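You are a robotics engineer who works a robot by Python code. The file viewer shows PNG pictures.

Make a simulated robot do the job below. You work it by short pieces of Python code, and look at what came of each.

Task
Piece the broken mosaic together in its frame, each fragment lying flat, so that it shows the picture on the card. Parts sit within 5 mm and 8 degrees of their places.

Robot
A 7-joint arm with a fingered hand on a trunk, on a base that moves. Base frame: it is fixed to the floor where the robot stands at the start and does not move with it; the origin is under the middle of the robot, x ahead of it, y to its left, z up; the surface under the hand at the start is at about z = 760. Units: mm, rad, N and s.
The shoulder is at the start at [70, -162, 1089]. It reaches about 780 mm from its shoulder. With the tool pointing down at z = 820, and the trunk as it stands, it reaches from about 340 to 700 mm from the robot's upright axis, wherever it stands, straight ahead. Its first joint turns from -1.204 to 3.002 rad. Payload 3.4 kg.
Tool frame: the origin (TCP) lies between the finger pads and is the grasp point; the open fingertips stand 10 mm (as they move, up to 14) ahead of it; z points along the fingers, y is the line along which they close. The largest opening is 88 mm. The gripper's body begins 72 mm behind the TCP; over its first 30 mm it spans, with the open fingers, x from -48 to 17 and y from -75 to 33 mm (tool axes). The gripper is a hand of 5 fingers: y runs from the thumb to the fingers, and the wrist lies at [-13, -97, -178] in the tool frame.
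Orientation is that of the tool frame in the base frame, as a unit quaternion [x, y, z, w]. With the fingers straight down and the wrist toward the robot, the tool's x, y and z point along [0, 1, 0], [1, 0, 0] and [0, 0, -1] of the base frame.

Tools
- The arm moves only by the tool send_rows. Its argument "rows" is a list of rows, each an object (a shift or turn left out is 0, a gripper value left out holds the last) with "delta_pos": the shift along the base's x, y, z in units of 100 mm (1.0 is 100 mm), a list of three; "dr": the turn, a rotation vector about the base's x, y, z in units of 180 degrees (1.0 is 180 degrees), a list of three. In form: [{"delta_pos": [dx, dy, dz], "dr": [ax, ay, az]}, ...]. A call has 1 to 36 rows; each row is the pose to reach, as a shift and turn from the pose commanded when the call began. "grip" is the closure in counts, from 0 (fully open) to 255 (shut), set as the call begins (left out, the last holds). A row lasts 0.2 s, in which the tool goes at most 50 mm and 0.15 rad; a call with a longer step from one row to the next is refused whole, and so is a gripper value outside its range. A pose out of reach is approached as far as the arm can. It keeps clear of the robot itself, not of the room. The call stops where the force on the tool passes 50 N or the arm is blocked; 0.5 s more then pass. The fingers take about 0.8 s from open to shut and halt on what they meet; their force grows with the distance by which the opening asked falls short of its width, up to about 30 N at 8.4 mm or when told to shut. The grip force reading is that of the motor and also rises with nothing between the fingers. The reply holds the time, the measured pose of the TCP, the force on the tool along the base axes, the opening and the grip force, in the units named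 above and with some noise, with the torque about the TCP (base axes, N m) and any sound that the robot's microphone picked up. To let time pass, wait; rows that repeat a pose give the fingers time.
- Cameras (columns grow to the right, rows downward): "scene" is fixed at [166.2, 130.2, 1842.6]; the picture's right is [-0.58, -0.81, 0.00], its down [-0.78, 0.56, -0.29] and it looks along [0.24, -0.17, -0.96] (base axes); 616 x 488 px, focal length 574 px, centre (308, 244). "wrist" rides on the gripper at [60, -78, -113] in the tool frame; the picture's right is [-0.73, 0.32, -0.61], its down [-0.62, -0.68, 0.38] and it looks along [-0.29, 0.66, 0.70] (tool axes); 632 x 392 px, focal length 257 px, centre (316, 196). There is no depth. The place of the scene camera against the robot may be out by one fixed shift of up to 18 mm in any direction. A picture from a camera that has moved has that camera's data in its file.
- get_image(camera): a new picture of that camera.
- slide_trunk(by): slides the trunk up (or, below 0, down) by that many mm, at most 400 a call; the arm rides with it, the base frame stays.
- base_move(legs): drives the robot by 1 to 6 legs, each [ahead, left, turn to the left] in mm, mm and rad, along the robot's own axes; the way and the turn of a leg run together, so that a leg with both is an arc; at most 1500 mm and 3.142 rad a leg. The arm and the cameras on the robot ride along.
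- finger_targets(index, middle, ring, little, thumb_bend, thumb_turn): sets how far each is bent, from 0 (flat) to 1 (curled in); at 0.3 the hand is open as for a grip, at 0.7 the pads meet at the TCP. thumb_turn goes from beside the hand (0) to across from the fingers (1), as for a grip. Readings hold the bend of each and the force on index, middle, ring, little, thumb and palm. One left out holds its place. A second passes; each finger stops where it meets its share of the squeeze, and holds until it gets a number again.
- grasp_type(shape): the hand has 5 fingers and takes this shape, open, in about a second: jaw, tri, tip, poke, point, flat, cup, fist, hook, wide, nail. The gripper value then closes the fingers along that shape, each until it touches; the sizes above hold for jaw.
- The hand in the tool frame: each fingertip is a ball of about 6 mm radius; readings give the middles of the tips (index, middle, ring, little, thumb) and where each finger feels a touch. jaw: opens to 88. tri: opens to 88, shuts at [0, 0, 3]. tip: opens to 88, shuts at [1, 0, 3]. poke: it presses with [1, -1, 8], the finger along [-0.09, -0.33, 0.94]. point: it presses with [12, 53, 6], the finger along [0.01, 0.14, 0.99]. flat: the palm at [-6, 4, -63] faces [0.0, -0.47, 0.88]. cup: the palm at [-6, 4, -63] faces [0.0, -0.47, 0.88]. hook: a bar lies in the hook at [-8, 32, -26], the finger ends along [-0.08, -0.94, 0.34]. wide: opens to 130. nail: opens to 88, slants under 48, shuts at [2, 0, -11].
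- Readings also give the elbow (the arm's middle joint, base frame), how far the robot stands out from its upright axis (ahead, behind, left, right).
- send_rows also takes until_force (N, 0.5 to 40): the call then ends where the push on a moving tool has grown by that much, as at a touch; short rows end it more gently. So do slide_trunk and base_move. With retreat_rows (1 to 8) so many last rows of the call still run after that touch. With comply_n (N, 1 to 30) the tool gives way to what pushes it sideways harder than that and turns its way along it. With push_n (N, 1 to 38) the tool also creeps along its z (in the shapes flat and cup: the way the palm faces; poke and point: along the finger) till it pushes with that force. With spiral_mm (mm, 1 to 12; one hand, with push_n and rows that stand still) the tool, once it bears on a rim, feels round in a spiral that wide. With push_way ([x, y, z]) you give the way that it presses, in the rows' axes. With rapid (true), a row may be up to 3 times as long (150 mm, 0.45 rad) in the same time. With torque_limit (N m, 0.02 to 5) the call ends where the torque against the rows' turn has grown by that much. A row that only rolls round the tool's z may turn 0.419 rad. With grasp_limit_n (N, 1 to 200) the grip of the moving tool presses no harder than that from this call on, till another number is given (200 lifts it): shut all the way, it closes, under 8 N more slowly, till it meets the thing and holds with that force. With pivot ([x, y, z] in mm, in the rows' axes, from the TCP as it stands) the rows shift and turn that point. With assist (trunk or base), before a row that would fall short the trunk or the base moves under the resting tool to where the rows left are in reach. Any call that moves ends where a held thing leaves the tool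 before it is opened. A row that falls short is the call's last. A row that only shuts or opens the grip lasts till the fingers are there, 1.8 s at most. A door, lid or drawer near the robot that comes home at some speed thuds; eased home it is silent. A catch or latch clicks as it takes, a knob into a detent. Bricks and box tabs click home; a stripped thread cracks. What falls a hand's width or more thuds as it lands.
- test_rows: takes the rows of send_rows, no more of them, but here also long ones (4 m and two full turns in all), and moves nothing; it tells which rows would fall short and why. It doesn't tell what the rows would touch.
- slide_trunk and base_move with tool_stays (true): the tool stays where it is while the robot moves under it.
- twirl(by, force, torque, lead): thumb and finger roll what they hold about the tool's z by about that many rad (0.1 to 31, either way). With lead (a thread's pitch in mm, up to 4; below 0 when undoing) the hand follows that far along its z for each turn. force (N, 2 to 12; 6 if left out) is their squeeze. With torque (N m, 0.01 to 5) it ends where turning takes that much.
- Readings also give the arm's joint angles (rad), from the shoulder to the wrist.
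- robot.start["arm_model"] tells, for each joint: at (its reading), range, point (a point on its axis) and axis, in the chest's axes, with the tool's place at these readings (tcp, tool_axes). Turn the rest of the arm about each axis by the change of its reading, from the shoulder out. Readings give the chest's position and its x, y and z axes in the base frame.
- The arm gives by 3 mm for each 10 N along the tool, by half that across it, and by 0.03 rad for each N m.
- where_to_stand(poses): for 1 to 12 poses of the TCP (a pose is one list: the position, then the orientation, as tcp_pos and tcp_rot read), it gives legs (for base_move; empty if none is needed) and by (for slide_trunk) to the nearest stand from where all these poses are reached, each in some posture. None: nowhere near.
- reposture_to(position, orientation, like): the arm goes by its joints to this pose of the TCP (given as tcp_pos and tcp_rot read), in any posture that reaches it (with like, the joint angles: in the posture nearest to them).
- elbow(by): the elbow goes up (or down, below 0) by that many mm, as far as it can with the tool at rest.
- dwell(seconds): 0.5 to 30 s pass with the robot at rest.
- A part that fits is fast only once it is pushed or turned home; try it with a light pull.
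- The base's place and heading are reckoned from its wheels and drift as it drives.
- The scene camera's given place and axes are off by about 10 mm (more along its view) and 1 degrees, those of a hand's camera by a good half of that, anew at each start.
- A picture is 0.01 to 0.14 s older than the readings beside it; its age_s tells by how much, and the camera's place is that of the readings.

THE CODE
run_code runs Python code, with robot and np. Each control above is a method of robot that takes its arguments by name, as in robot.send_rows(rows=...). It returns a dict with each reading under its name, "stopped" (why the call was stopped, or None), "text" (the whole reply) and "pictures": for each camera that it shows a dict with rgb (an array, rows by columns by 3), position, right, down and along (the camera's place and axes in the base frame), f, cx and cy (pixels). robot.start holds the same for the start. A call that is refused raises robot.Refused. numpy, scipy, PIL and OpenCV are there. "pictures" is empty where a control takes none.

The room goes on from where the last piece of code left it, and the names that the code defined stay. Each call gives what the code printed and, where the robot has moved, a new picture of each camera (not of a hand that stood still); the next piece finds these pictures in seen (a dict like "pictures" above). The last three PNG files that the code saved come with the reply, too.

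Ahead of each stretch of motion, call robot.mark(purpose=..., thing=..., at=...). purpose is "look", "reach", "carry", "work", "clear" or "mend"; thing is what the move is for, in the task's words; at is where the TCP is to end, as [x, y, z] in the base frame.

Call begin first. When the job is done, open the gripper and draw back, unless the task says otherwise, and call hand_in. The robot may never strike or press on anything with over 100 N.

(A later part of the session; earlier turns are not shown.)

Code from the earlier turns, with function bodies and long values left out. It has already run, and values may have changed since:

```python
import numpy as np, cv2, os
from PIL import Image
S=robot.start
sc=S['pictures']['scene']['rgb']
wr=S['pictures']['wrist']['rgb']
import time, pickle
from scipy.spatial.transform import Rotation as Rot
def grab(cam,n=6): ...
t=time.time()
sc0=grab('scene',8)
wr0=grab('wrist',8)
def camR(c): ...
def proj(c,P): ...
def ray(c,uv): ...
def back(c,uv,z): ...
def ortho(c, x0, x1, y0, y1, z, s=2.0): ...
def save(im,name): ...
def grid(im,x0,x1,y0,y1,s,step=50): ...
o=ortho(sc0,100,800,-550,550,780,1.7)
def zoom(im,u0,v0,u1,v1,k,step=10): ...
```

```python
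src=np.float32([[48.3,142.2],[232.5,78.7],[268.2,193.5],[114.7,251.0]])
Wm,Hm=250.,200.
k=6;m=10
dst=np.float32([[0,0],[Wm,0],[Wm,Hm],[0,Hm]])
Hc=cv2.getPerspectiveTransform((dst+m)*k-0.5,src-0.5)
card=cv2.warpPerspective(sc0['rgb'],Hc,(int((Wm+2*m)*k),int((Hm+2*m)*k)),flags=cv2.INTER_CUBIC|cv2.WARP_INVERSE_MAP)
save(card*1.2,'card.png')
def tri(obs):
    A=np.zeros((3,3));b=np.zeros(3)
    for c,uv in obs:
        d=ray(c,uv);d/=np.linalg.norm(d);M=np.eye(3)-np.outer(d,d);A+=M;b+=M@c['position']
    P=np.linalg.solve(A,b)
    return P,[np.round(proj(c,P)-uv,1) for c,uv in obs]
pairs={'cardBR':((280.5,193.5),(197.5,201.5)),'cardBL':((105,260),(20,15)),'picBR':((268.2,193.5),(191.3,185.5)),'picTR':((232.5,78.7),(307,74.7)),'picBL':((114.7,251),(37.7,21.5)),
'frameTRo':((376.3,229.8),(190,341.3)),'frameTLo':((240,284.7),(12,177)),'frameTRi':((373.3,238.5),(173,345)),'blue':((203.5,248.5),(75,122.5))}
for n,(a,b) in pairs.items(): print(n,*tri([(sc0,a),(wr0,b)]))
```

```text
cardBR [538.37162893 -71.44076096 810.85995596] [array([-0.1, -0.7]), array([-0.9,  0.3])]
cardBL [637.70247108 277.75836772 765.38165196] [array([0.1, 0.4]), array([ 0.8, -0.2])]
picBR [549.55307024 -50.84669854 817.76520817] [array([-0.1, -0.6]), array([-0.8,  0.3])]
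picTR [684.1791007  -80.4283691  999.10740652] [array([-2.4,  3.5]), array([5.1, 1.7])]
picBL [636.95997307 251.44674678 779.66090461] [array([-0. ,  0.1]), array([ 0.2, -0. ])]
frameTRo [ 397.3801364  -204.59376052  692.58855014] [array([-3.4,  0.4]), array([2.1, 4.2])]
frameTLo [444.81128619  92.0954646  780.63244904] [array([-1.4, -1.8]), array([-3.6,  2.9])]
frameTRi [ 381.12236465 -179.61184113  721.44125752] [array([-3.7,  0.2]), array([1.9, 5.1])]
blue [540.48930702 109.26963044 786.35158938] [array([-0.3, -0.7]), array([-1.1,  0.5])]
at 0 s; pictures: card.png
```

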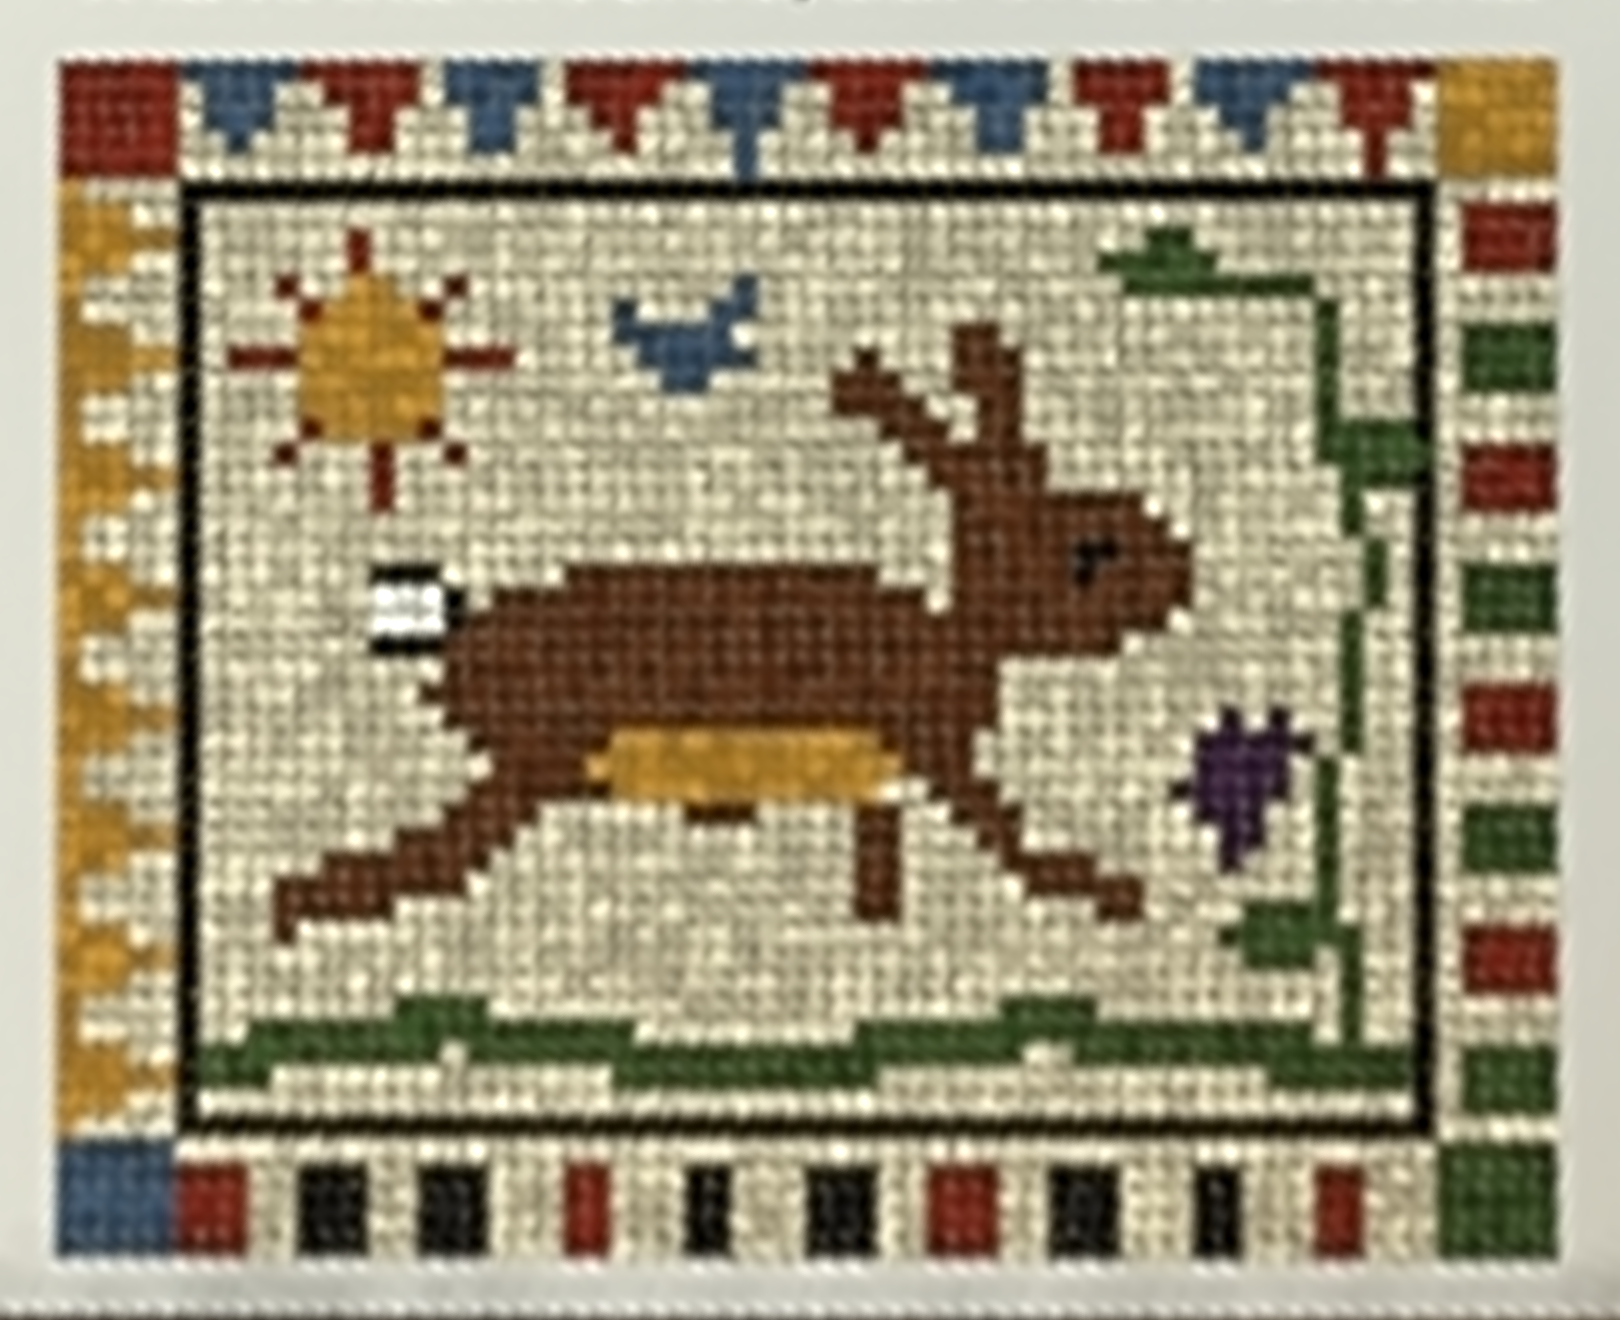

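```python
NX,NY=62,50
# check the tile pitch by the spectrum
g=card[60:1260,60:1560].mean(2); g=g-cv2.GaussianBlur(g,(0,0),12)
px=np.abs(np.fft.rfft(g.mean(0),15000)); py=np.abs(np.fft.rfft(g.mean(1),12000))
print('cols',(np.argmax(px[400:900])+400)/10,'rows',(np.argmax(py[300:800])+300)/10)
tiles=np.zeros((NY,NX,3))
for j in range(NY):
    for i in range(NX):
        x=60+(i+.5)*1500/NX; y=60+(j+.5)*1200/NY
        tiles[j,i]=card[int(y-5):int(y+6),int(x-5):int(x+6)].mean((0,1))
from scipy.cluster.vq import kmeans2
names=['cream','brown','red','yellow','green','blue','black','purple','white']
seed=np.array([tiles[15,25],tiles[24,25],tiles[2,2],tiles[2,59],tiles[47,59],tiles[47,2],tiles[5,20],tiles[29,48],tiles[22,14]])
print(seed.round())
d=((tiles[:,:,None,:]-seed[None,None])**2).sum(-1); lab=d.argmin(-1)
for it in range(3):
    cen=np.array([np.median(tiles[lab==q],0) for q in range(9)]); cen[8]=seed[8]
    d=((tiles[:,:,None,:]-cen[None,None])**2).sum(-1); lab=d.argmin(-1)
print(cen.round())
for row in lab: print(''.join('.BRYGbKPW'[q] for q in row))
save(cv2.resize(cen[lab].astype(np.float32)*1.2,None,fx=24,fy=24,interpolation=cv2.INTER_NEAREST),'ref.png')
```

```text
cols 61.8 rows 32.0
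[[186. 180. 154.]
 [ 66.  38.  19.]
 [ 79.  25.  14.]
 [149. 112.  44.]
 [ 31.  45.  17.]
 [ 50.  68.  83.]
 [ 11.   9.   4.]
 [ 45.  27.  45.]
 [181. 181. 169.]]
[[162. 156. 131.]
 [ 63.  37.  18.]
 [ 80.  30.  17.]
 [140. 106.  47.]
 [ 42.  51.  24.]
 [ 49.  62.  74.]
 [ 21.  17.   8.]
 [ 41.  50.  53.]
 [181. 181. 169.]]
RRRRRPbPPPBRRRR.bbPb.BRRRBPbbbPBRRRBPPbPP.BRRRWbPPbPBRRRBYYYYY
RRRRRWbbb.WBRRRWbPbPWBRRR.Wbbb.WRRR.WbPbP.RRRBWbPbPW.RRRWYYYYY
RRRRRWPbP..WRRW.Wbb.W.BRW..PbPW.RRB.W.bb.WWRRW.WPP...RRR.YYYYY
RRRRR..PW.WWRBWWWPP..W.BWW..bW.W.B.W..PbW.WRRW.W.P.WWWR..YYYYY
RRRRRWWWW.WWWWWWW.W...WW..WWbWW.W.WWWWWW....W.W.WW..WWBW.YYYYY
Y....KKKKKKKKKKKKKKKKKKKKKKKKKKKKKKKKKKKKKKKKKKKKKKKKKKKK..WWW
YYYWWK......WW.WW.W..WW.W.W.WWW..WW.W..WWW..WW.W....W.WWKWRRRB
YYYYYKW..WWWR.WW.........W...W..WW.........W.GG....W...WKWRRRR
YYYWWK.W...WRWW.W.W.W.WW..WW..WW..W.....W..GGGGG.W....WWKWRRRB
Y.W..KW..BW.YY.WBWWW.W......b..W.W....W..W..GGGGGGGG..W.KWW..W
YWW.WK.WWWRYYYYB....WW.PWWWbP.W.....WW.W..W.W.WW....GW.WKW..W.
YYYWWKW..WYYYYYYWW...WWPPbbbW....WW..BB......W..W.W.G..WK.GGGG
YYYYYKWBRBYYYYYYBRRW.WW.PPPPP....KWWWBBBWW.W..W.WW..G..WK.GGGG
YYY.WKW..WYYYYYYW....W.W.bPW.WW.BBB..BBB..W..W.W..WWG.W.KWGGGG
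YWW..K....YYYYYY.W.W....W.W.....BBBBWWBBW........W..G...K..W..
YWW.WK..WWBYYYYBWWW.W..W.W....WW..BBBWBB.WW.W..W.W.WGGGGKWWWW.
YYY.WKW..B.W.B.WBW...W.....WW......BBBBBB.W.WW.....WGGGGG.BRBB
YYYYYK..WW.W.R............W.......W.BBBBB..W.WW..WWWWGGGK.RRRB
YYYW.K...W...RW..WW..W.W..WW.WW......BBBBBBBBW..W...WGWWK.BRRB
Y.W.WK.W.......W..WWW......W...W.....BBBBBBBBBW.W.WWWG.WK.W..W
Y.W.WK.WWWW..W...WW..W.W.WW.WWWWW...WBBBBBKKBBBWW.....GWK..WW.
YYY.WGWWW.WW.KKPWWW.WBBBBBBBBBBBBBWW.BBBBBKBBBB.W.W...G.K.GGGG
YYYYYK.W.WW.WWWWK.BBBBBBBBBBBBBBBBBBWBBBBBBBBBB..W.WW.GWKWGGGG
YYYWWKWW.W...WWWKBBBBBBBBBBBBBBBBBBBBBBBBBBBBBW.WW...G.WKWGGGG
Y....K.....W.KKKBBBBBBBBBBBBBBBBBBBBBBBBBBBBW......WWGWWKW..W.
YWW..K.W.WW..W.WBBBBBBBBBBBBBBBBBBBBBBBW.W.W.....W.W.G.WK...W.
YYY..K..WW....WBBBBBBBBBBBBBBBBBBBBBBBB..W...W......WG.WK.RRRR
YYYYYK.....W..WWBBBBBBBBBBBBBBBBBBBBBBBWWW...W.WKWKWWG.WKWRRRB
YYY..KWW..WW...W.BBBBBBYYYYYYYYYYYBBBB...W.WW.WKPKKK.G..K.BBRB
Y...WK...WWW...W.WBBBBYYYYYYYYYYYYYBBB..W...WWWKPKGWGW..KWWW.W
Y...WKWWWWW.W....BBBBBBYYYYYYYYYYYWWBBB...W.W.GPPKG.GW..KW...W
YYY..K..........BBBBW.WWW.BBB..W.BB.WBBB.....WWGKG.WGW.WKWGGGG
YYYYYG......W.BBBBB.W.....W.W..W.BB.W.BBWW...WWWKG.WG...K.GGGG
YYYWWK.WWW.BBBBBBB.W....W...W....BBW...BBBB..W..G..WG...K.GGGG
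Y...WGWWWBBBBBBBBW...W.....W.....BBW..WWBBBBB.W...W.G..WKW.W.W
YWW..K...BBBBBW.......W..W....W..BB.....W..BBW.WWGGGGWW.K.W.WW
YYYW.GW..BWWWWW...W..W.....W..W....W.....W.W..W.GGGGGG..K.BRRB
YYYYYK...WW....W...........W......W.W.W.W..W.....GGG.GWWKWRRRR
YYY..G.W....W.WW.W.WW.W.........W....WWWWW..........WG..KWBRRB
Y...WG.W.WW...GGGbW.WWWW........W.WWWW.GGGG....WW.WW.GWWK.WW.W
YWW.WG.WGGGGGGGGGGGGGGGGW..WW.WWWGGGGGGGGGGGGGGGGGGGWGW.K.....
YYY.WKPGGGGGGGGb.GGGGGGGGGGGGGGGGGGGGGGGW.GGGGGGGGGGGGGGK.GGGG
YYYYYKPGGW.WWWWW....WWWGGGGGGGGGGG...WWW....W.WW..GGGGGGK.GGGG
YYYW.GW.......W..WWW.WW.W.W.WWW.WWW.W.W..W..WW.WWWW..W.WK.GGGG
.WW.WGGKGKGKKKKKKGKGKGKKGKKGKKKKKKKKGKKKKKKKKKKKKKKKKKKKKW.WWW
bPPPbWWWW.W.W..W.W.WW.W.WWWW....W.W.WWWWWWWW...WWW..WW..WGGGGG
bbbbPRRR..KKG..KKGW..RR.WWKK...KKG..RRB..KKGW..KK..WBB.W.GGGGG
bbbbbRRR..KKG..KKP...RR...KK..WKKKW.RRRWWKKKWW.KK..WRRW..GGGGG
bbbbbRRR..KKGW.KKG...RR...KG...KKKW.RRR.WKKGWW.KK...RR.W.GGGGG
bbbbbBBB..KGG..GGP.W.RRW..KP...GGGW.BBB..KGG...KK...BB...GGGGG
at 0 s; pictures: ref.png
```

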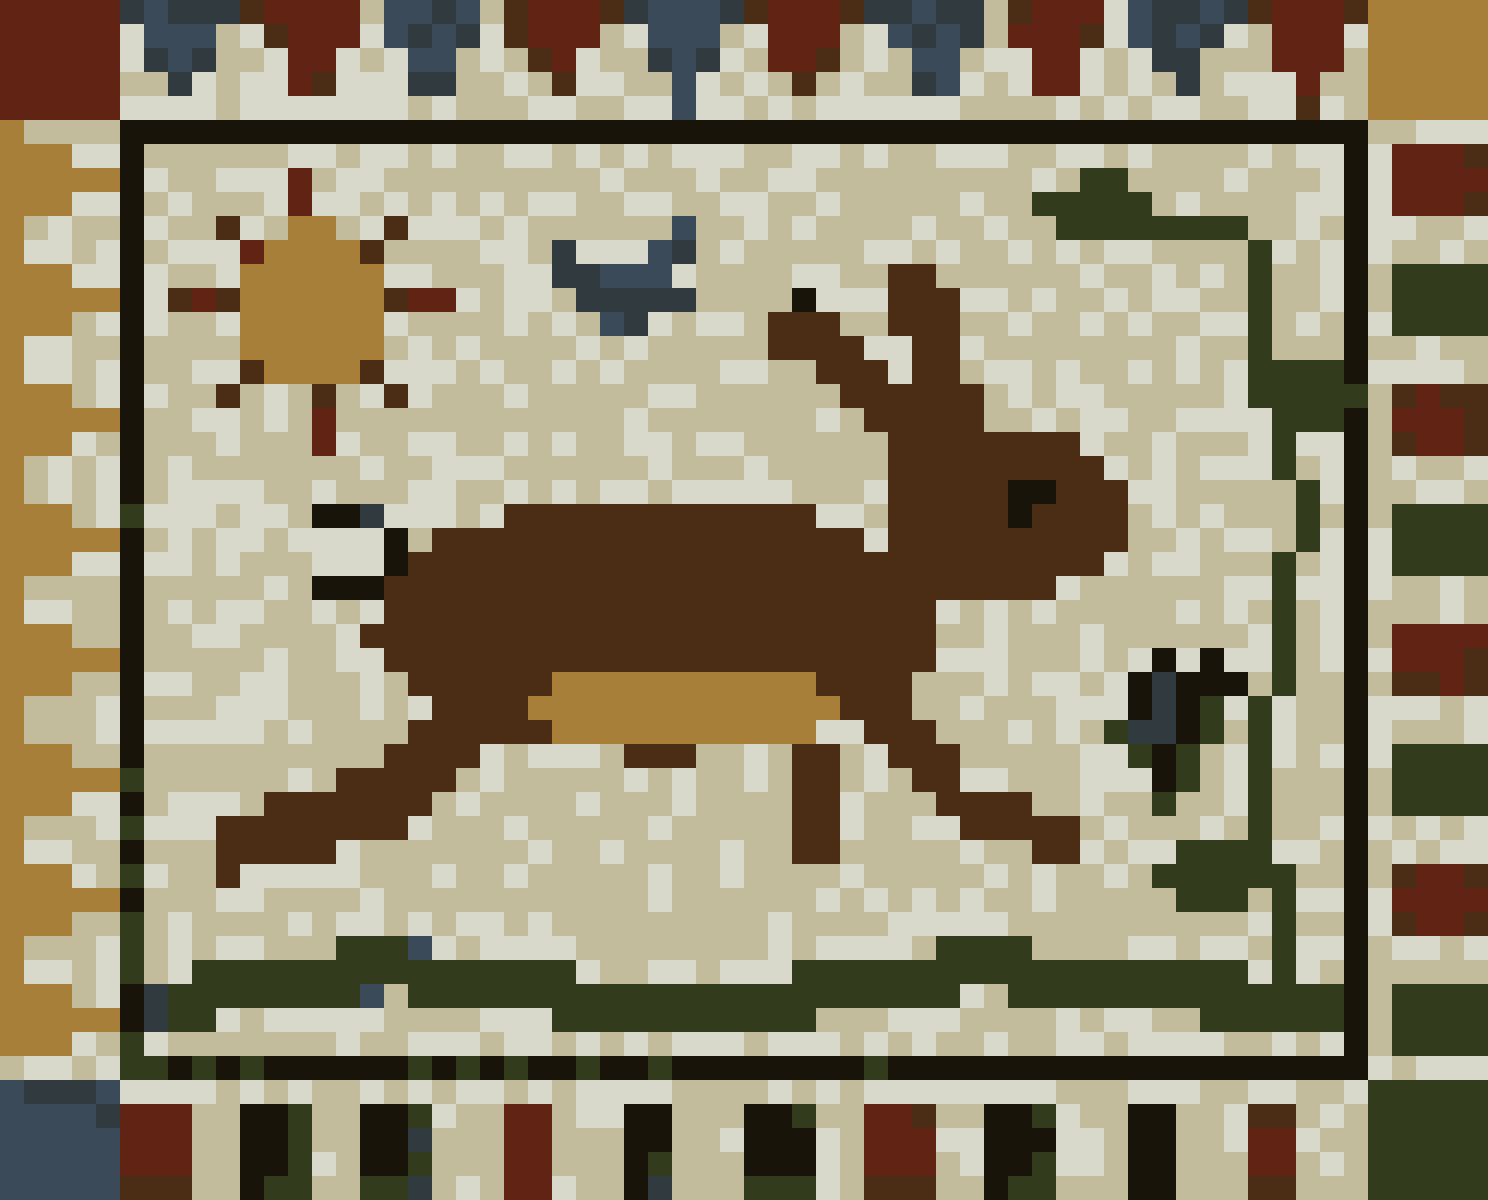

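```python
L=lab.copy()
L[L==8]=0
L[22:24,13:16]=8
dark=(L!=0)&(L!=3)&(L!=8)
J,I=np.mgrid[0:NY,0:NX]
top=(J<5)&dark
L[top&((lab==1)|(lab==2))]=2; L[top&((lab==5)|(lab==7))]=5
L[(J>=45)&(I<5)]=5; L[(J>=45)&(I>=57)]=4
bot=(J>=46)&(I>=5)&(I<57)&dark
L[bot&((lab==1)|(lab==2))]=2; L[bot&~((lab==1)|(lab==2))]=6
rt=(I>=58)&(J>5)&(J<45)&dark; L[rt&(lab==1)]=2
L[(J>=6)&(J<20)&(I>5)&(I<20)&dark]=2
L[(J>=8)&(J<15)&(I>21)&(I<30)&dark]=5
L[12,33]=1; L[21,13:16]=6
L[(J>=27)&(J<=33)&(I>=46)&(I<=51)&dark]=7
L[(J>=39)&(J<=42)&(I>5)&(I<56)&dark]=4
L[5,5:57]=6;L[44,5:57]=6;L[5:45,5]=6;L[5:45,56]=6
pal=np.array([[222,217,195],[120,75,55],[160,55,50],[215,170,80],[80,112,65],[85,120,160],[35,35,35],[95,60,105],[250,250,248]],np.float32)
def make_ref(pal,s=4,Wm=250.,Hm=200.,m=20,grout=0.0):
    H=int((Hm+2*m)*s);W=int((Wm+2*m)*s)
    r,c=np.mgrid[0:H,0:W]; u=(c+.5)/s-m; v=(r+.5)/s-m
    i=np.floor(u/Wm*NX).astype(int); j=np.floor(v/Hm*NY).astype(int)
    ins=(i>=0)&(i<NX)&(j>=0)&(j<NY)
    im=pal[L[j.clip(0,NY-1),i.clip(0,NX-1)]].copy()
    im[~ins]=[120,80,30]
    return im
# rough centres of the fragments in the flattened scene picture (x,y)
def o2w(c,r,s=1.7): return (800-r/s,550-c/s)
cent={'belly':(562,392),'cBL':(710,476),'tail':(856,490),'cBR':(467,550),'R1':(662,652),'L2':(494,706),'bird':(565,870),'T2':(385,832),'L1':(1150,470),'T1':(1265,280),'cTL':(1446,243),'B1':(1658,290),'cTR':(1521,787),'R2':(1334,825),'B2':(1476,905),'paw':(1349,1057)}
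cent={k:o2w(*v) for k,v in cent.items()}
ref1=make_ref(pal,1.0)
def match(cam,xy,z,rad=17,s=1.0):
    o=ortho(cam,xy[0]-45,xy[0]+45,xy[1]-45,xy[1]+45,z,s)
    best=[]
    n=2*rad+1; mask=np.zeros((n,n),np.float32); cv2.circle(mask,(rad,rad),rad,1,-1)
    rb=cv2.GaussianBlur(ref1,(0,0),1.0)
    for a in range(0,360,2):
        M=cv2.getRotationMatrix2D((44.5,44.5),a,1); M[:,2]+=rad-44.5
        t=cv2.warpAffine(o,M,(n,n))
        res=cv2.matchTemplate(rb,t,cv2.TM_SQDIFF,mask=np.dstack([mask]*3))
        r,c=np.unravel_index(res.argmin(),res.shape)
        best.append((np.sqrt(res.min()/mask.sum()/3),a,c+rad+.5-20,r+rad+.5-20))
    best.sort(); b=best[0]
    sec=[q for q in best if np.hypot(q[2]-b[2],q[3]-b[3])>8 or abs((q[1]-b[1]+180)%360-180)>20][0]
    return b,sec
M0={}
for k_,xy in cent.items():
    b,sec=match(sc0,xy,780); M0[k_]=b
    print(k_,np.round(xy),np.round(b,1),np.round(sec,1))
```

```text
belly [569. 219.] [ 23.9 124.  122.5 128.5] [ 38.8 102.  124.5 131.5]
cBL [520. 132.] [ 25.7 180.   22.5 178.5] [ 52.  270.  228.5 176.5]
tail [512.  46.] [ 20.1 170.   75.5  80.5] [ 30.5 180.   44.5 126.5]
cBR [476. 275.] [ 19.   88.  228.5 179.5] [ 52.8   8.  228.5  57.5]
R1 [416. 161.] [ 24.3 204.  226.5  74.5] [ 50.2 112.  105.5 176.5]
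L2 [385. 259.] [ 23.7 120.   30.5 128.5] [32.7 30.  74.5 30.5]
bird [288. 218.] [ 37.3 282.  121.5  67.5] [ 37.9 180.  208.5  86.5]
T2 [311. 324.] [ 28.8 342.  119.5  15.5] [ 40.  252.  234.5  94.5]
L1 [ 524. -126.] [ 24.6 282.   23.5  76.5] [ 28.2 286.   23.5  95.5]
T1 [ 635. -194.] [ 23.3 324.   70.5  33.5] [ 32.8  52.   33.5 121.5]
cTL [ 657. -301.] [ 27.  176.   25.5  23.5] [ 46.4  86.  226.5  25.5]
B1 [ 629. -425.] [ 39.1   4.   68.5 171.5] [ 45.3  96.  221.5 129.5]
cTR [ 337. -345.] [ 28.5 268.  224.5  22.5] [ 42.5 358.   22.5  25.5]
R2 [ 315. -235.] [ 29.2 336.  225.5 131.5] [42.8 64.  74.5 24.5]
B2 [ 268. -318.] [ 27.2 198.  123.5 178.5] [ 48.7 288.  228.5  96.5]
paw [ 178. -244.] [ 16.3 252.  173.5 121.5] [ 24.4 260.  177.5  60.5]
at 0 s; pictures: none, as the robot has not moved
```

```python
from scipy.optimize import least_squares
from scipy.ndimage import map_coordinates
def R2(t): return np.array([[np.cos(t),-np.sin(t)],[np.sin(t),np.cos(t)]])
# pose = (x,y,theta): world = xy + R2(theta) @ m ; m in mosaic mm (origin centre, right, up)
def m2w(pose,m): return np.asarray(m)@R2(pose[2]).T+pose[:2]
def w2m(pose,w): return (np.asarray(w)-pose[:2])@R2(pose[2])
P0={};C0={}
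for k_,xy in cent.items():
    _,a,u,v=M0[k_]; th=np.radians(-90-a); mc=np.array([u-125,100-v])
    t_=np.array(xy)-R2(th)@mc; P0[k_]=np.array([*t_,th]); C0[k_]=mc
def mview(cam,pose,mc,z,half=45,s=8):
    n=int(2*half*s); r,c=np.mgrid[0:n,0:n]
    m=np.stack([mc[0]-half+(c+.5)/s,mc[1]+half-(r+.5)/s],-1)
    w=m2w(pose,m); P=np.concatenate([w,np.full((n,n,1),z)],-1)
    uv=(proj(cam,P)-.5).astype(np.float32)
    return cv2.remap(cam['rgb'].astype(np.float32),uv[...,0],uv[...,1],cv2.INTER_CUBIC)
ref4=make_ref(pal,4.0)
def sample(im,u,v): 
    return np.stack([map_coordinates(im[...,q],[v,u],order=1,mode='nearest') for q in range(3)],-1)
def refsample(refim,m,s=4,mg=20): return sample(refim,(m[:,0]+125+mg)*s-.5,(100-m[:,1]+mg)*s-.5)
def refine0(cam,pose,mc,z,rad=18,blur=1.1):
    rb=cv2.GaussianBlur(ref4,(0,0),blur*4)
    g=np.mgrid[-rad:rad+.1:0.7,-rad:rad+.1:0.7].reshape(2,-1).T; g=g[np.hypot(*g.T)<rad]; m=g+mc
    T=refsample(rb,m); A=np.c_[T,np.ones(len(T))]
    c0=m2w(pose,mc)
    def f(p):
        w=g@R2(p[2]).T+p[:2]; uv=proj(cam,np.c_[w,np.full(len(w),z)])-.5
        I_=sample(cam['rgb'],uv[:,0],uv[:,1]); 
        return (I_-A@np.linalg.lstsq(A,I_,rcond=None)[0]).ravel()
    r=least_squares(f,[*c0,pose[2]],x_scale=[1,1,.05],diff_step=None,loss='soft_l1',f_scale=20)
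    p=r.x; return np.array([*(p[:2]-R2(p[2])@mc),p[2]]),np.std(r.fun)
for k_ in P0:
    p,e=refine0(sc0,P0[k_],C0[k_],780); print(k_,np.round(m2w(p,C0[k_]),1),round(np.degrees(p[2]),1),round(e,1)); P0[k_]=p
def axes_on(im,mc,half,s,step=10):
    im=np.clip(im,0,255).astype(np.uint8).copy()
    for x in range(int(np.ceil((mc[0]-half)/step))*step,int(mc[0]+half)+1,step):
        for y in range(int(np.ceil((mc[1]-half)/step))*step,int(mc[1]+half)+1,step):
            cv2.circle(im,(int((x-mc[0]+half)*s),int((mc[1]+half-y)*s)),1,(0,255,255),-1)
        if x%20==0: cv2.putText(im,str(x),(int((x-mc[0]+half)*s)-12,14),0,0.45,(0,255,255),1)
    for y in range(int(np.ceil((mc[1]-half)/20))*20,int(mc[1]+half)+1,20):
        cv2.putText(im,str(y),(2,int((mc[1]+half-y)*s)+4),0,0.45,(0,255,255),1)
    return im
ks=list(P0)
ims=[axes_on(mview(sc0,P0[k_],C0[k_],780,42,5.5),C0[k_],42,5.5) for k_ in ks]
for k_,im in zip(ks,ims): cv2.putText(im,k_,(200,450),0,0.8,(255,255,255),2)
save(np.vstack([np.hstack(ims[0:4]),np.hstack(ims[4:8])]),'a.png')
save(np.vstack([np.hstack(ims[8:12]),np.hstack(ims[12:16])]),'b.png')
```

```text
belly [569.2 219. ] -212.5 14.6
cBL [519.8 131.8] -269.7 18.3
tail [511.3  46.8] -259.8 14.0
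cBR [476.6 275.3] -178.8 12.9
R1 [416.8 160.8] -293.6 18.0
L2 [384.4 259.3] -209.4 17.2
bird [289.6 217.2] -368.9 18.5
T2 [310.6 323.6] -431.6 19.8
L1 [ 523.  -126.7] -373.1 14.8
T1 [ 635.3 -194.3] -413.1 14.5
cTL [ 657.6 -300.6] -265.0 12.1
B1 [ 629.9 -425.9] -94.5 13.2
cTR [ 337.1 -344.7] -357.1 16.1
R2 [ 315.  -234.3] -425.4 16.2
B2 [ 267.4 -318.4] -288.3 16.8
paw [ 178.2 -243.4] -343.3 13.2
at 0 s; pictures: a.png, b.png
```

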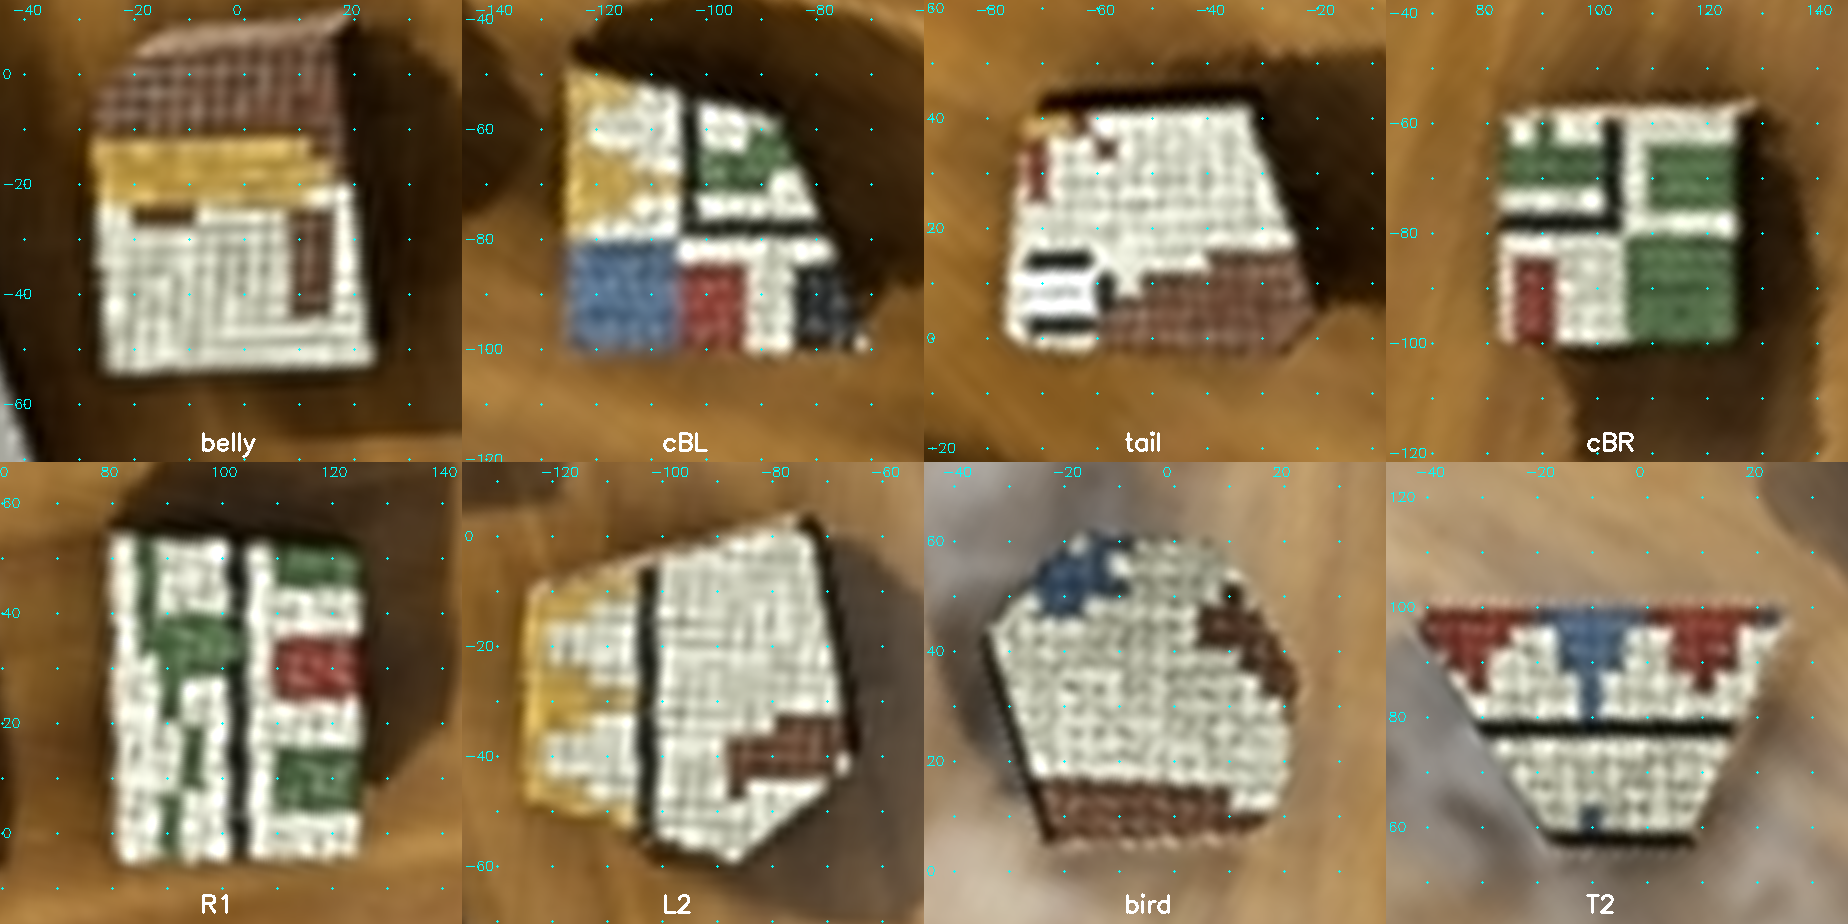

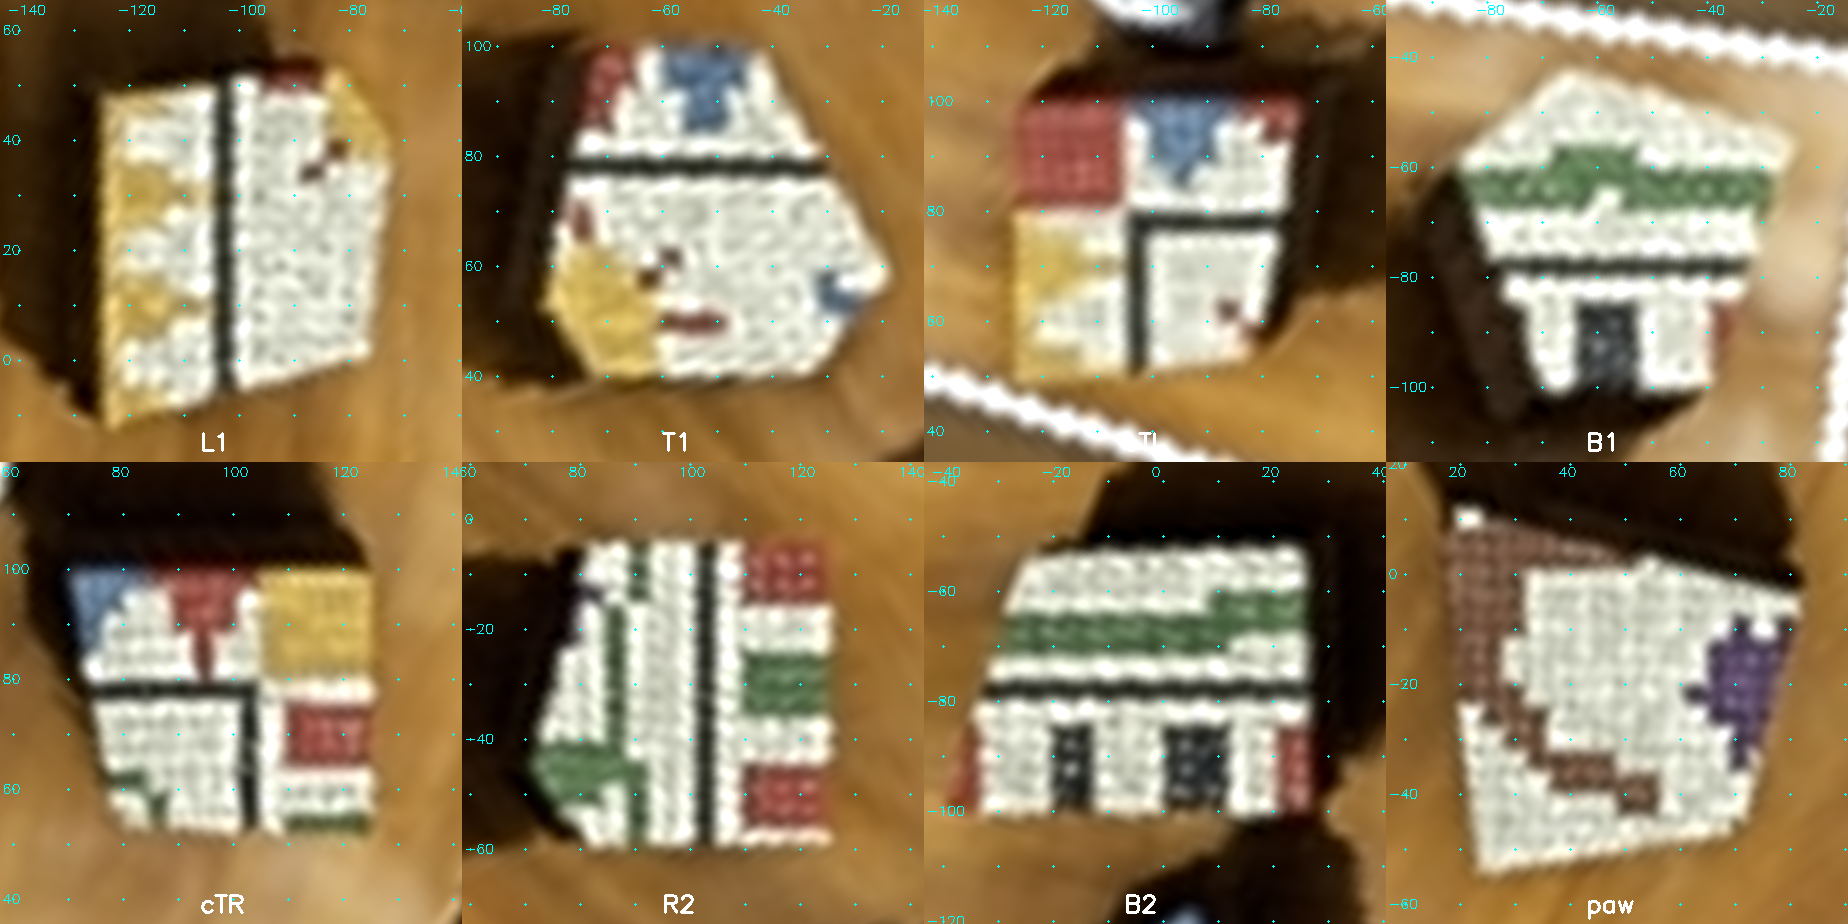

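```python
AM=S['arm_model']
q0=np.array(AM['at']);QR=np.array(AM['range']);AP=np.array(AM['point']);AX=np.array(AM['axis']);AX/=np.linalg.norm(AX,axis=1)[:,None]
T0p=np.array(AM['tcp']);T0R=np.array(AM['tool_axes']).T
def rodr(a,t):
    K=np.array([[0,-a[2],a[1]],[a[2],0,-a[0]],[-a[1],a[0],0]]);return np.eye(3)+np.sin(t)*K+(1-np.cos(t))*K@K
def fk(q):
    R=np.eye(3);p=np.zeros(3);axs=[];pts=[]
    for i in range(7):
        axs.append(R@AX[i]);pts.append(R@AP[i]+p)
        Ri=rodr(AX[i],q[i]-q0[i]); p=p+R@(AP[i]-Ri@AP[i]); R=R@Ri
    return R@T0p+p,R@T0R,np.array(axs),np.array(pts)
def Rdown(psi):  # psi: heading of the tool's y (thumb->fingers)
    y=np.array([np.cos(psi),np.sin(psi),0]);z=np.array([0,0,-1.]);return np.array([np.cross(y,z),y,z]).T
def ik(p,R,q,it=60,mg=0.03):
    q=q.copy()
    for _ in range(it):
        pp,RR,ax,pt=fk(q)
        e=np.r_[(p-pp)/200,Rot.from_matrix(R@RR.T).as_rotvec()]
        if np.linalg.norm(e)<2e-3: return q,True
        Jm=np.vstack([np.cross(ax,pp-pt).T/200,ax.T])
        free=np.ones(7,bool)
        for _2 in range(3):
            Jf=Jm*free; dq=Jf.T@np.linalg.solve(Jf@Jf.T+0.003*np.eye(6),e)
            hit=free&(((q+dq)<QR[:,0]+mg)&(dq<0)&(q<QR[:,0]+mg+1e-6)|((q+dq)>QR[:,1]-mg)&(dq>0)&(q>QR[:,1]-mg-1e-6))
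            if not hit.any(): break
            free&=~hit
        n=np.abs(dq).max()
        if n>0.4: dq*=0.4/n
        q=np.clip(q+dq,QR[:,0]+mg,QR[:,1]-mg)
    return q,False
print(Rdown(0))
def yawrange(p,step=10):
    out=[]
    # find a start
    for s0 in (0,40,-40,80):
        q,ok=ik(p,Rdown(np.radians(s0)),q0,150)
        if ok: break
    else: return None
    lo=hi=s0;qq=q
    while hi<300:
        qq,ok=ik(p,Rdown(np.radians(hi+step)),qq)
        if not ok: break
        hi+=step
    qq=q
    while lo>-300:
        qq,ok=ik(p,Rdown(np.radians(lo-step)),qq)
        if not ok: break
        lo-=step
    return lo,hi
t=time.time()
for dz in (-210,-310,-410,-510):
    print('tcp z - chest z',dz)
    for x in (650,550,450,350,250):
        print(x,[yawrange(np.array([x,y,dz],float)) for y in (300,150,0,-150,-300,-450)])
print(time.time()-t)
```

```text
[[-0.  1.  0.]
 [ 1.  0.  0.]
 [ 0.  0. -1.]]
tcp z - chest z -210
650 [None, (0, 40), (-50, 70), (-70, 70), (-80, 40), (-60, 0)]
550 [None, (-30, 110), (-70, 120), (-80, 110), (-90, 90), (-100, 50)]
450 [(40, 90), (-30, 140), (-100, 160), (-100, 150), (-60, 110), (-70, 70)]
350 [(40, 120), (-20, 180), (-80, -10), (60, 250), (10, 120), (-190, 90)]
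250 [(70, 130), (20, 210), None, None, (40, 230), (-200, 150)]
tcp z - chest z -310
650 [None, None, (-50, 60), (-70, 60), (-80, 40), (-50, -20)]
550 [None, (-30, 100), (-80, 120), (-90, 110), (-110, 90), (-110, 40)]
450 [(40, 90), (-30, 150), (-100, 170), (-80, 180), (-100, 130), (-120, 80)]
350 [(40, 120), (0, 190), (-20, 270), (30, 280), (-40, 180), (-70, 100)]
250 [(60, 130), (40, 210), None, None, (20, 170), (-120, 170)]
tcp z - chest z -410
650 [None, None, (-20, 40), (-50, 40), (-50, 10), None]
550 [None, (-20, 80), (-80, 100), (-100, 100), (-110, 70), (-10, 20)]
450 [None, (-30, 130), (-90, 170), (-80, 300), (-130, 140), (-140, 60)]
350 [(40, 100), (0, 180), (0, 300), (-10, 280), (-60, 270), (-150, 120)]
250 [(40, 120), (30, 200), (-40, 290), (-60, 260), (-70, 230), (-120, 280)]
tcp z - chest z -510
650 [None, None, None, None, None, None]
550 [None, None, (-50, 70), (-80, 70), (-80, 40), (-50, -30)]
450 [None, (-20, 100), (-90, 130), (-120, 140), (-150, 90), (-120, 30)]
350 [None, (-10, 150), (-20, 300), (-30, 300), (-90, 300), (-170, 0)]
250 [(40, 100), (20, 190), (-60, 270), (-80, 260), (-110, 60), (-140, 0)]
24.398977279663086
at 0 s; pictures: none, as the robot has not moved
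```

```python
import scipy; print(scipy.__version__, os.cpu_count())
try:
    import numba; print('numba')
except Exception as e: print(e)
SH=AP[1].copy(); WR=AP[5].copy(); EL=AP[3].copy()
w_tool=T0R.T@(WR-T0p); print(w_tool)
def rodv(a,t):
    t=np.asarray(t)[...,None,None]
    a=np.asarray(a); K=np.zeros(a.shape[:-1]+(3,3))
    K[...,0,1]=-a[...,2];K[...,0,2]=a[...,1];K[...,1,0]=a[...,2];K[...,1,2]=-a[...,0];K[...,2,0]=-a[...,1];K[...,2,1]=a[...,0]
    return np.eye(3)+np.sin(t)*K+(1-np.cos(t))*(K@K)
def wrap(a): return (a+np.pi)%(2*np.pi)-np.pi
def ang_about(a,u,v):
    u=u-(u@a)[...,None]*a; v=v-(v@a)[...,None]*a
    return np.arctan2(np.cross(u,v)@a,(u*v).sum(-1))
def dec3(R,a1,a2,a3,sg):
    # R = R(a1,t1)R(a2,t2)R(a3,t3)
    v=R@a3; c=v@a1
    A=a1@a3-(a1@a2)*(a2@a3); B=a1@np.cross(a2,a3); ph=np.arctan2(B,A)
    t2=ph+sg*np.arccos(np.clip((c-(a1@a2)*(a2@a3))/np.hypot(A,B),-1,1))
    R2_=rodv(a2,t2); t1=ang_about(a1,R2_@a3,v)
    R3=np.swapaxes(rodv(a1,t1)@R2_,-1,-2)@R
    t3=ang_about(a3,np.broadcast_to(a2,v.shape),R3@a2)
    return np.stack([t1,t2,t3],-1)
_q4=np.linspace(0.3,2.6,400); _w4=(rodv(AX[3],_q4-q0[3])@(WR-EL))+EL-SH; _d4=np.linalg.norm(_w4,axis=1)
print(_d4[[0,20,50,100,-1]])
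QM=QR.mean(1)
SW=np.radians(np.arange(-180,180,6.))
def ikall(p,R):
    """p (N,3),R (N,3,3) in chest axes -> q (N,S,2,7), margin (N,S,2)"""
    w=p+R@w_tool-SH; d=np.linalg.norm(w,axis=-1); n=w/d[:,None]
    q4=np.interp(-d,-_d4,_q4); R4=rodv(AX[3],q4-q0[3])
    w0=R4@(WR-EL)+EL-SH; n0=w0/np.linalg.norm(w0,axis=-1,keepdims=True)
    e0=(EL-SH)-(n0@(EL-SH))[:,None]*n0; e0/=np.linalg.norm(e0,axis=-1,keepdims=True)
    dn=np.array([0,0,-1.]); e=dn-(n@dn)[:,None]*n; e/=np.linalg.norm(e,axis=-1,keepdims=True)
    Rb=np.stack([n,e,np.cross(n,e)],-1)@np.stack([n0,e0,np.cross(n0,e0)],-2)
    Rs=rodv(n[:,None,:],SW[None,:])@Rb[:,None]
    best=None
    for sg in (1,-1):
        t=dec3(Rs,AX[0],AX[1],AX[2],sg)+q0[:3]; t=wrap(t-QM[:3])+QM[:3]
        mg=np.minimum(t-QR[:3,0],QR[:3,1]-t).min(-1)
        if best is None: best=(t,mg)
        else: best=(np.where((mg>best[1])[...,None],t,best[0]),np.maximum(mg,best[1]))
    qs,ms=best
    Rw=np.swapaxes(Rs@R4[:,None],-1,-2)@(R@T0R.T)[:,None]
    out=[];mm=[]
    el=Rs@(EL-SH)+SH
    for sg in (1,-1):
        t=wrap(dec3(Rw,AX[4],AX[5],AX[6],sg)+q0[4:])
        mw=np.minimum(t-QR[4:,0],QR[4:,1]-t).min(-1)
        out.append(np.concatenate([qs,np.broadcast_to(q4[:,None,None],ms.shape+(1,)),t],-1))
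        m_=np.minimum(np.minimum(ms,mw),np.minimum(QR[3,1]-q4,(_d4[0]-d)/100)[:,None])
        m_=np.minimum(m_,(np.hypot(el[...,0],el[...,1])-200)/200)
        ww=w+SH; m_=np.minimum(m_,((np.hypot(ww[:,0],ww[:,1])-230)/200)[:,None])
        mm.append(m_)
    return np.stack(out,2),np.stack(mm,2),el
q,mg,el=ikall(T0p[None],T0R[None])
i=np.unravel_index(np.abs(q-q0).sum(-1).argmin(),mg.shape); print(q[i],mg[i],np.degrees(SW[i[1]]),i,fk(q[i])[0])
def Rdv(psi):
    psi=np.asarray(psi,float);y=np.stack([np.cos(psi),np.sin(psi),0*psi],-1);z=np.broadcast_to([0,0,-1.],y.shape);return np.stack([np.cross(y,z),y,z],-1)
ps=np.radians(np.arange(-180,180,10))
for dz in(-330,-410,-480):
  for x,y in [(350,-100),(430,-100),(510,-100),(430,50),(430,-250),(560,150)]:
    q,mg,el=ikall(np.tile([x,y,dz],(36,1)).astype(float),Rdv(ps))
    print(dz,x,y,' | '.join(''.join('.' if v<0 else str(min(9,int(v*10))) for v in mg[:,:,b].max(1)) for b in (0,1)))
```

```text
1.16.1 2
No module named 'numba'
[ -12.51052  -96.85092 -177.74434]
[572.23543652 569.6657552  562.29251818 540.77934283 212.48567511]
[ 2.22329139  0.94261692 -1.7237631   2.21935828  1.48506343 -1.45177669
  1.28144126] -0.038056692432934636 -96.00000000000001 (np.int64(0), np.int64(14), np.int64(1)) [ 432.20154819 -140.69992986  -22.80181911]
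-330 350 -100 211111000000000...0.0011213345544332 | 211111000000......000011223345544332
-330 430 -100 000000000000000011112334225655432211 | 000000.....0000011233334556655432211
-330 510 -100 ........0001111223333552256654210... | ........0001111223445677776643210...
-330 430 50 0........000011112222234541366543221 | 0........000011112223445567766543211
-330 430 -250 000000000000000111234313666443211000 | 00000...0000000123334456766443211000
-330 560 150 ...............0112334432320........ | ...............0112334444320........
-410 350 -100 2221110000000........012234566554433 | 222111000000......012233445566554433
-410 430 -100 100000000000000010..0234346765533211 | 100000.....0000011235556777765533211
-410 510 -100 .......0001111222211235347764320.... | .......0001111222345678888764320....
-410 430 50 .........000011111211012433576543210 | .........000011111223456788776543210
-410 430 -250 1110000000000110..123335876553321110 | 111000..0000011234556678876543321110
-410 560 150 ................0122333110.......... | ................0122333210..........
-480 350 -100 2211111100000..010...023456887654433 | 22111111000....011223455677887654433
-480 430 -100 000000000001111110...123468865543211 | 0000......00111112346788998865543211
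-480 510 -100 ........011112222100134465421....... | ........011112223456789765421.......
-480 430 50 ..........0000111210..023457653210.. | ..........000011122345678877653210..
-480 430 -250 011111111111121...023458986543221100 | 011100.00111122345788999876543221100
-480 560 150 ....................00.............. | ....................00..............
at 0 s; pictures: none, as the robot has not moved
```

```python
SW=np.radians(np.arange(-170,30,10.))
GX=np.arange(0,801,25.);GY=np.arange(-750,551,25.);GP=np.radians(np.arange(-180,180,10.))
TAB={}
t=time.time()
for dz in (-230,-320,-410):
    tab=np.full((len(GX),len(GY),36),-1.0)
    for i,x in enumerate(GX):
        Y,Pp=np.meshgrid(GY,GP,indexing='ij')
        p=np.stack([np.full(Y.size,x),Y.ravel(),np.full(Y.size,dz)],-1).astype(float)
        q,mg,el=ikall(p,Rdv(Pp.ravel()))
        tab[i]=mg[:,:,1].max(1).reshape(len(GY),36)
    TAB[dz]=tab
print(time.time()-t)
```

```text
29.420326709747314
at 0 s; pictures: none, as the robot has not moved
```

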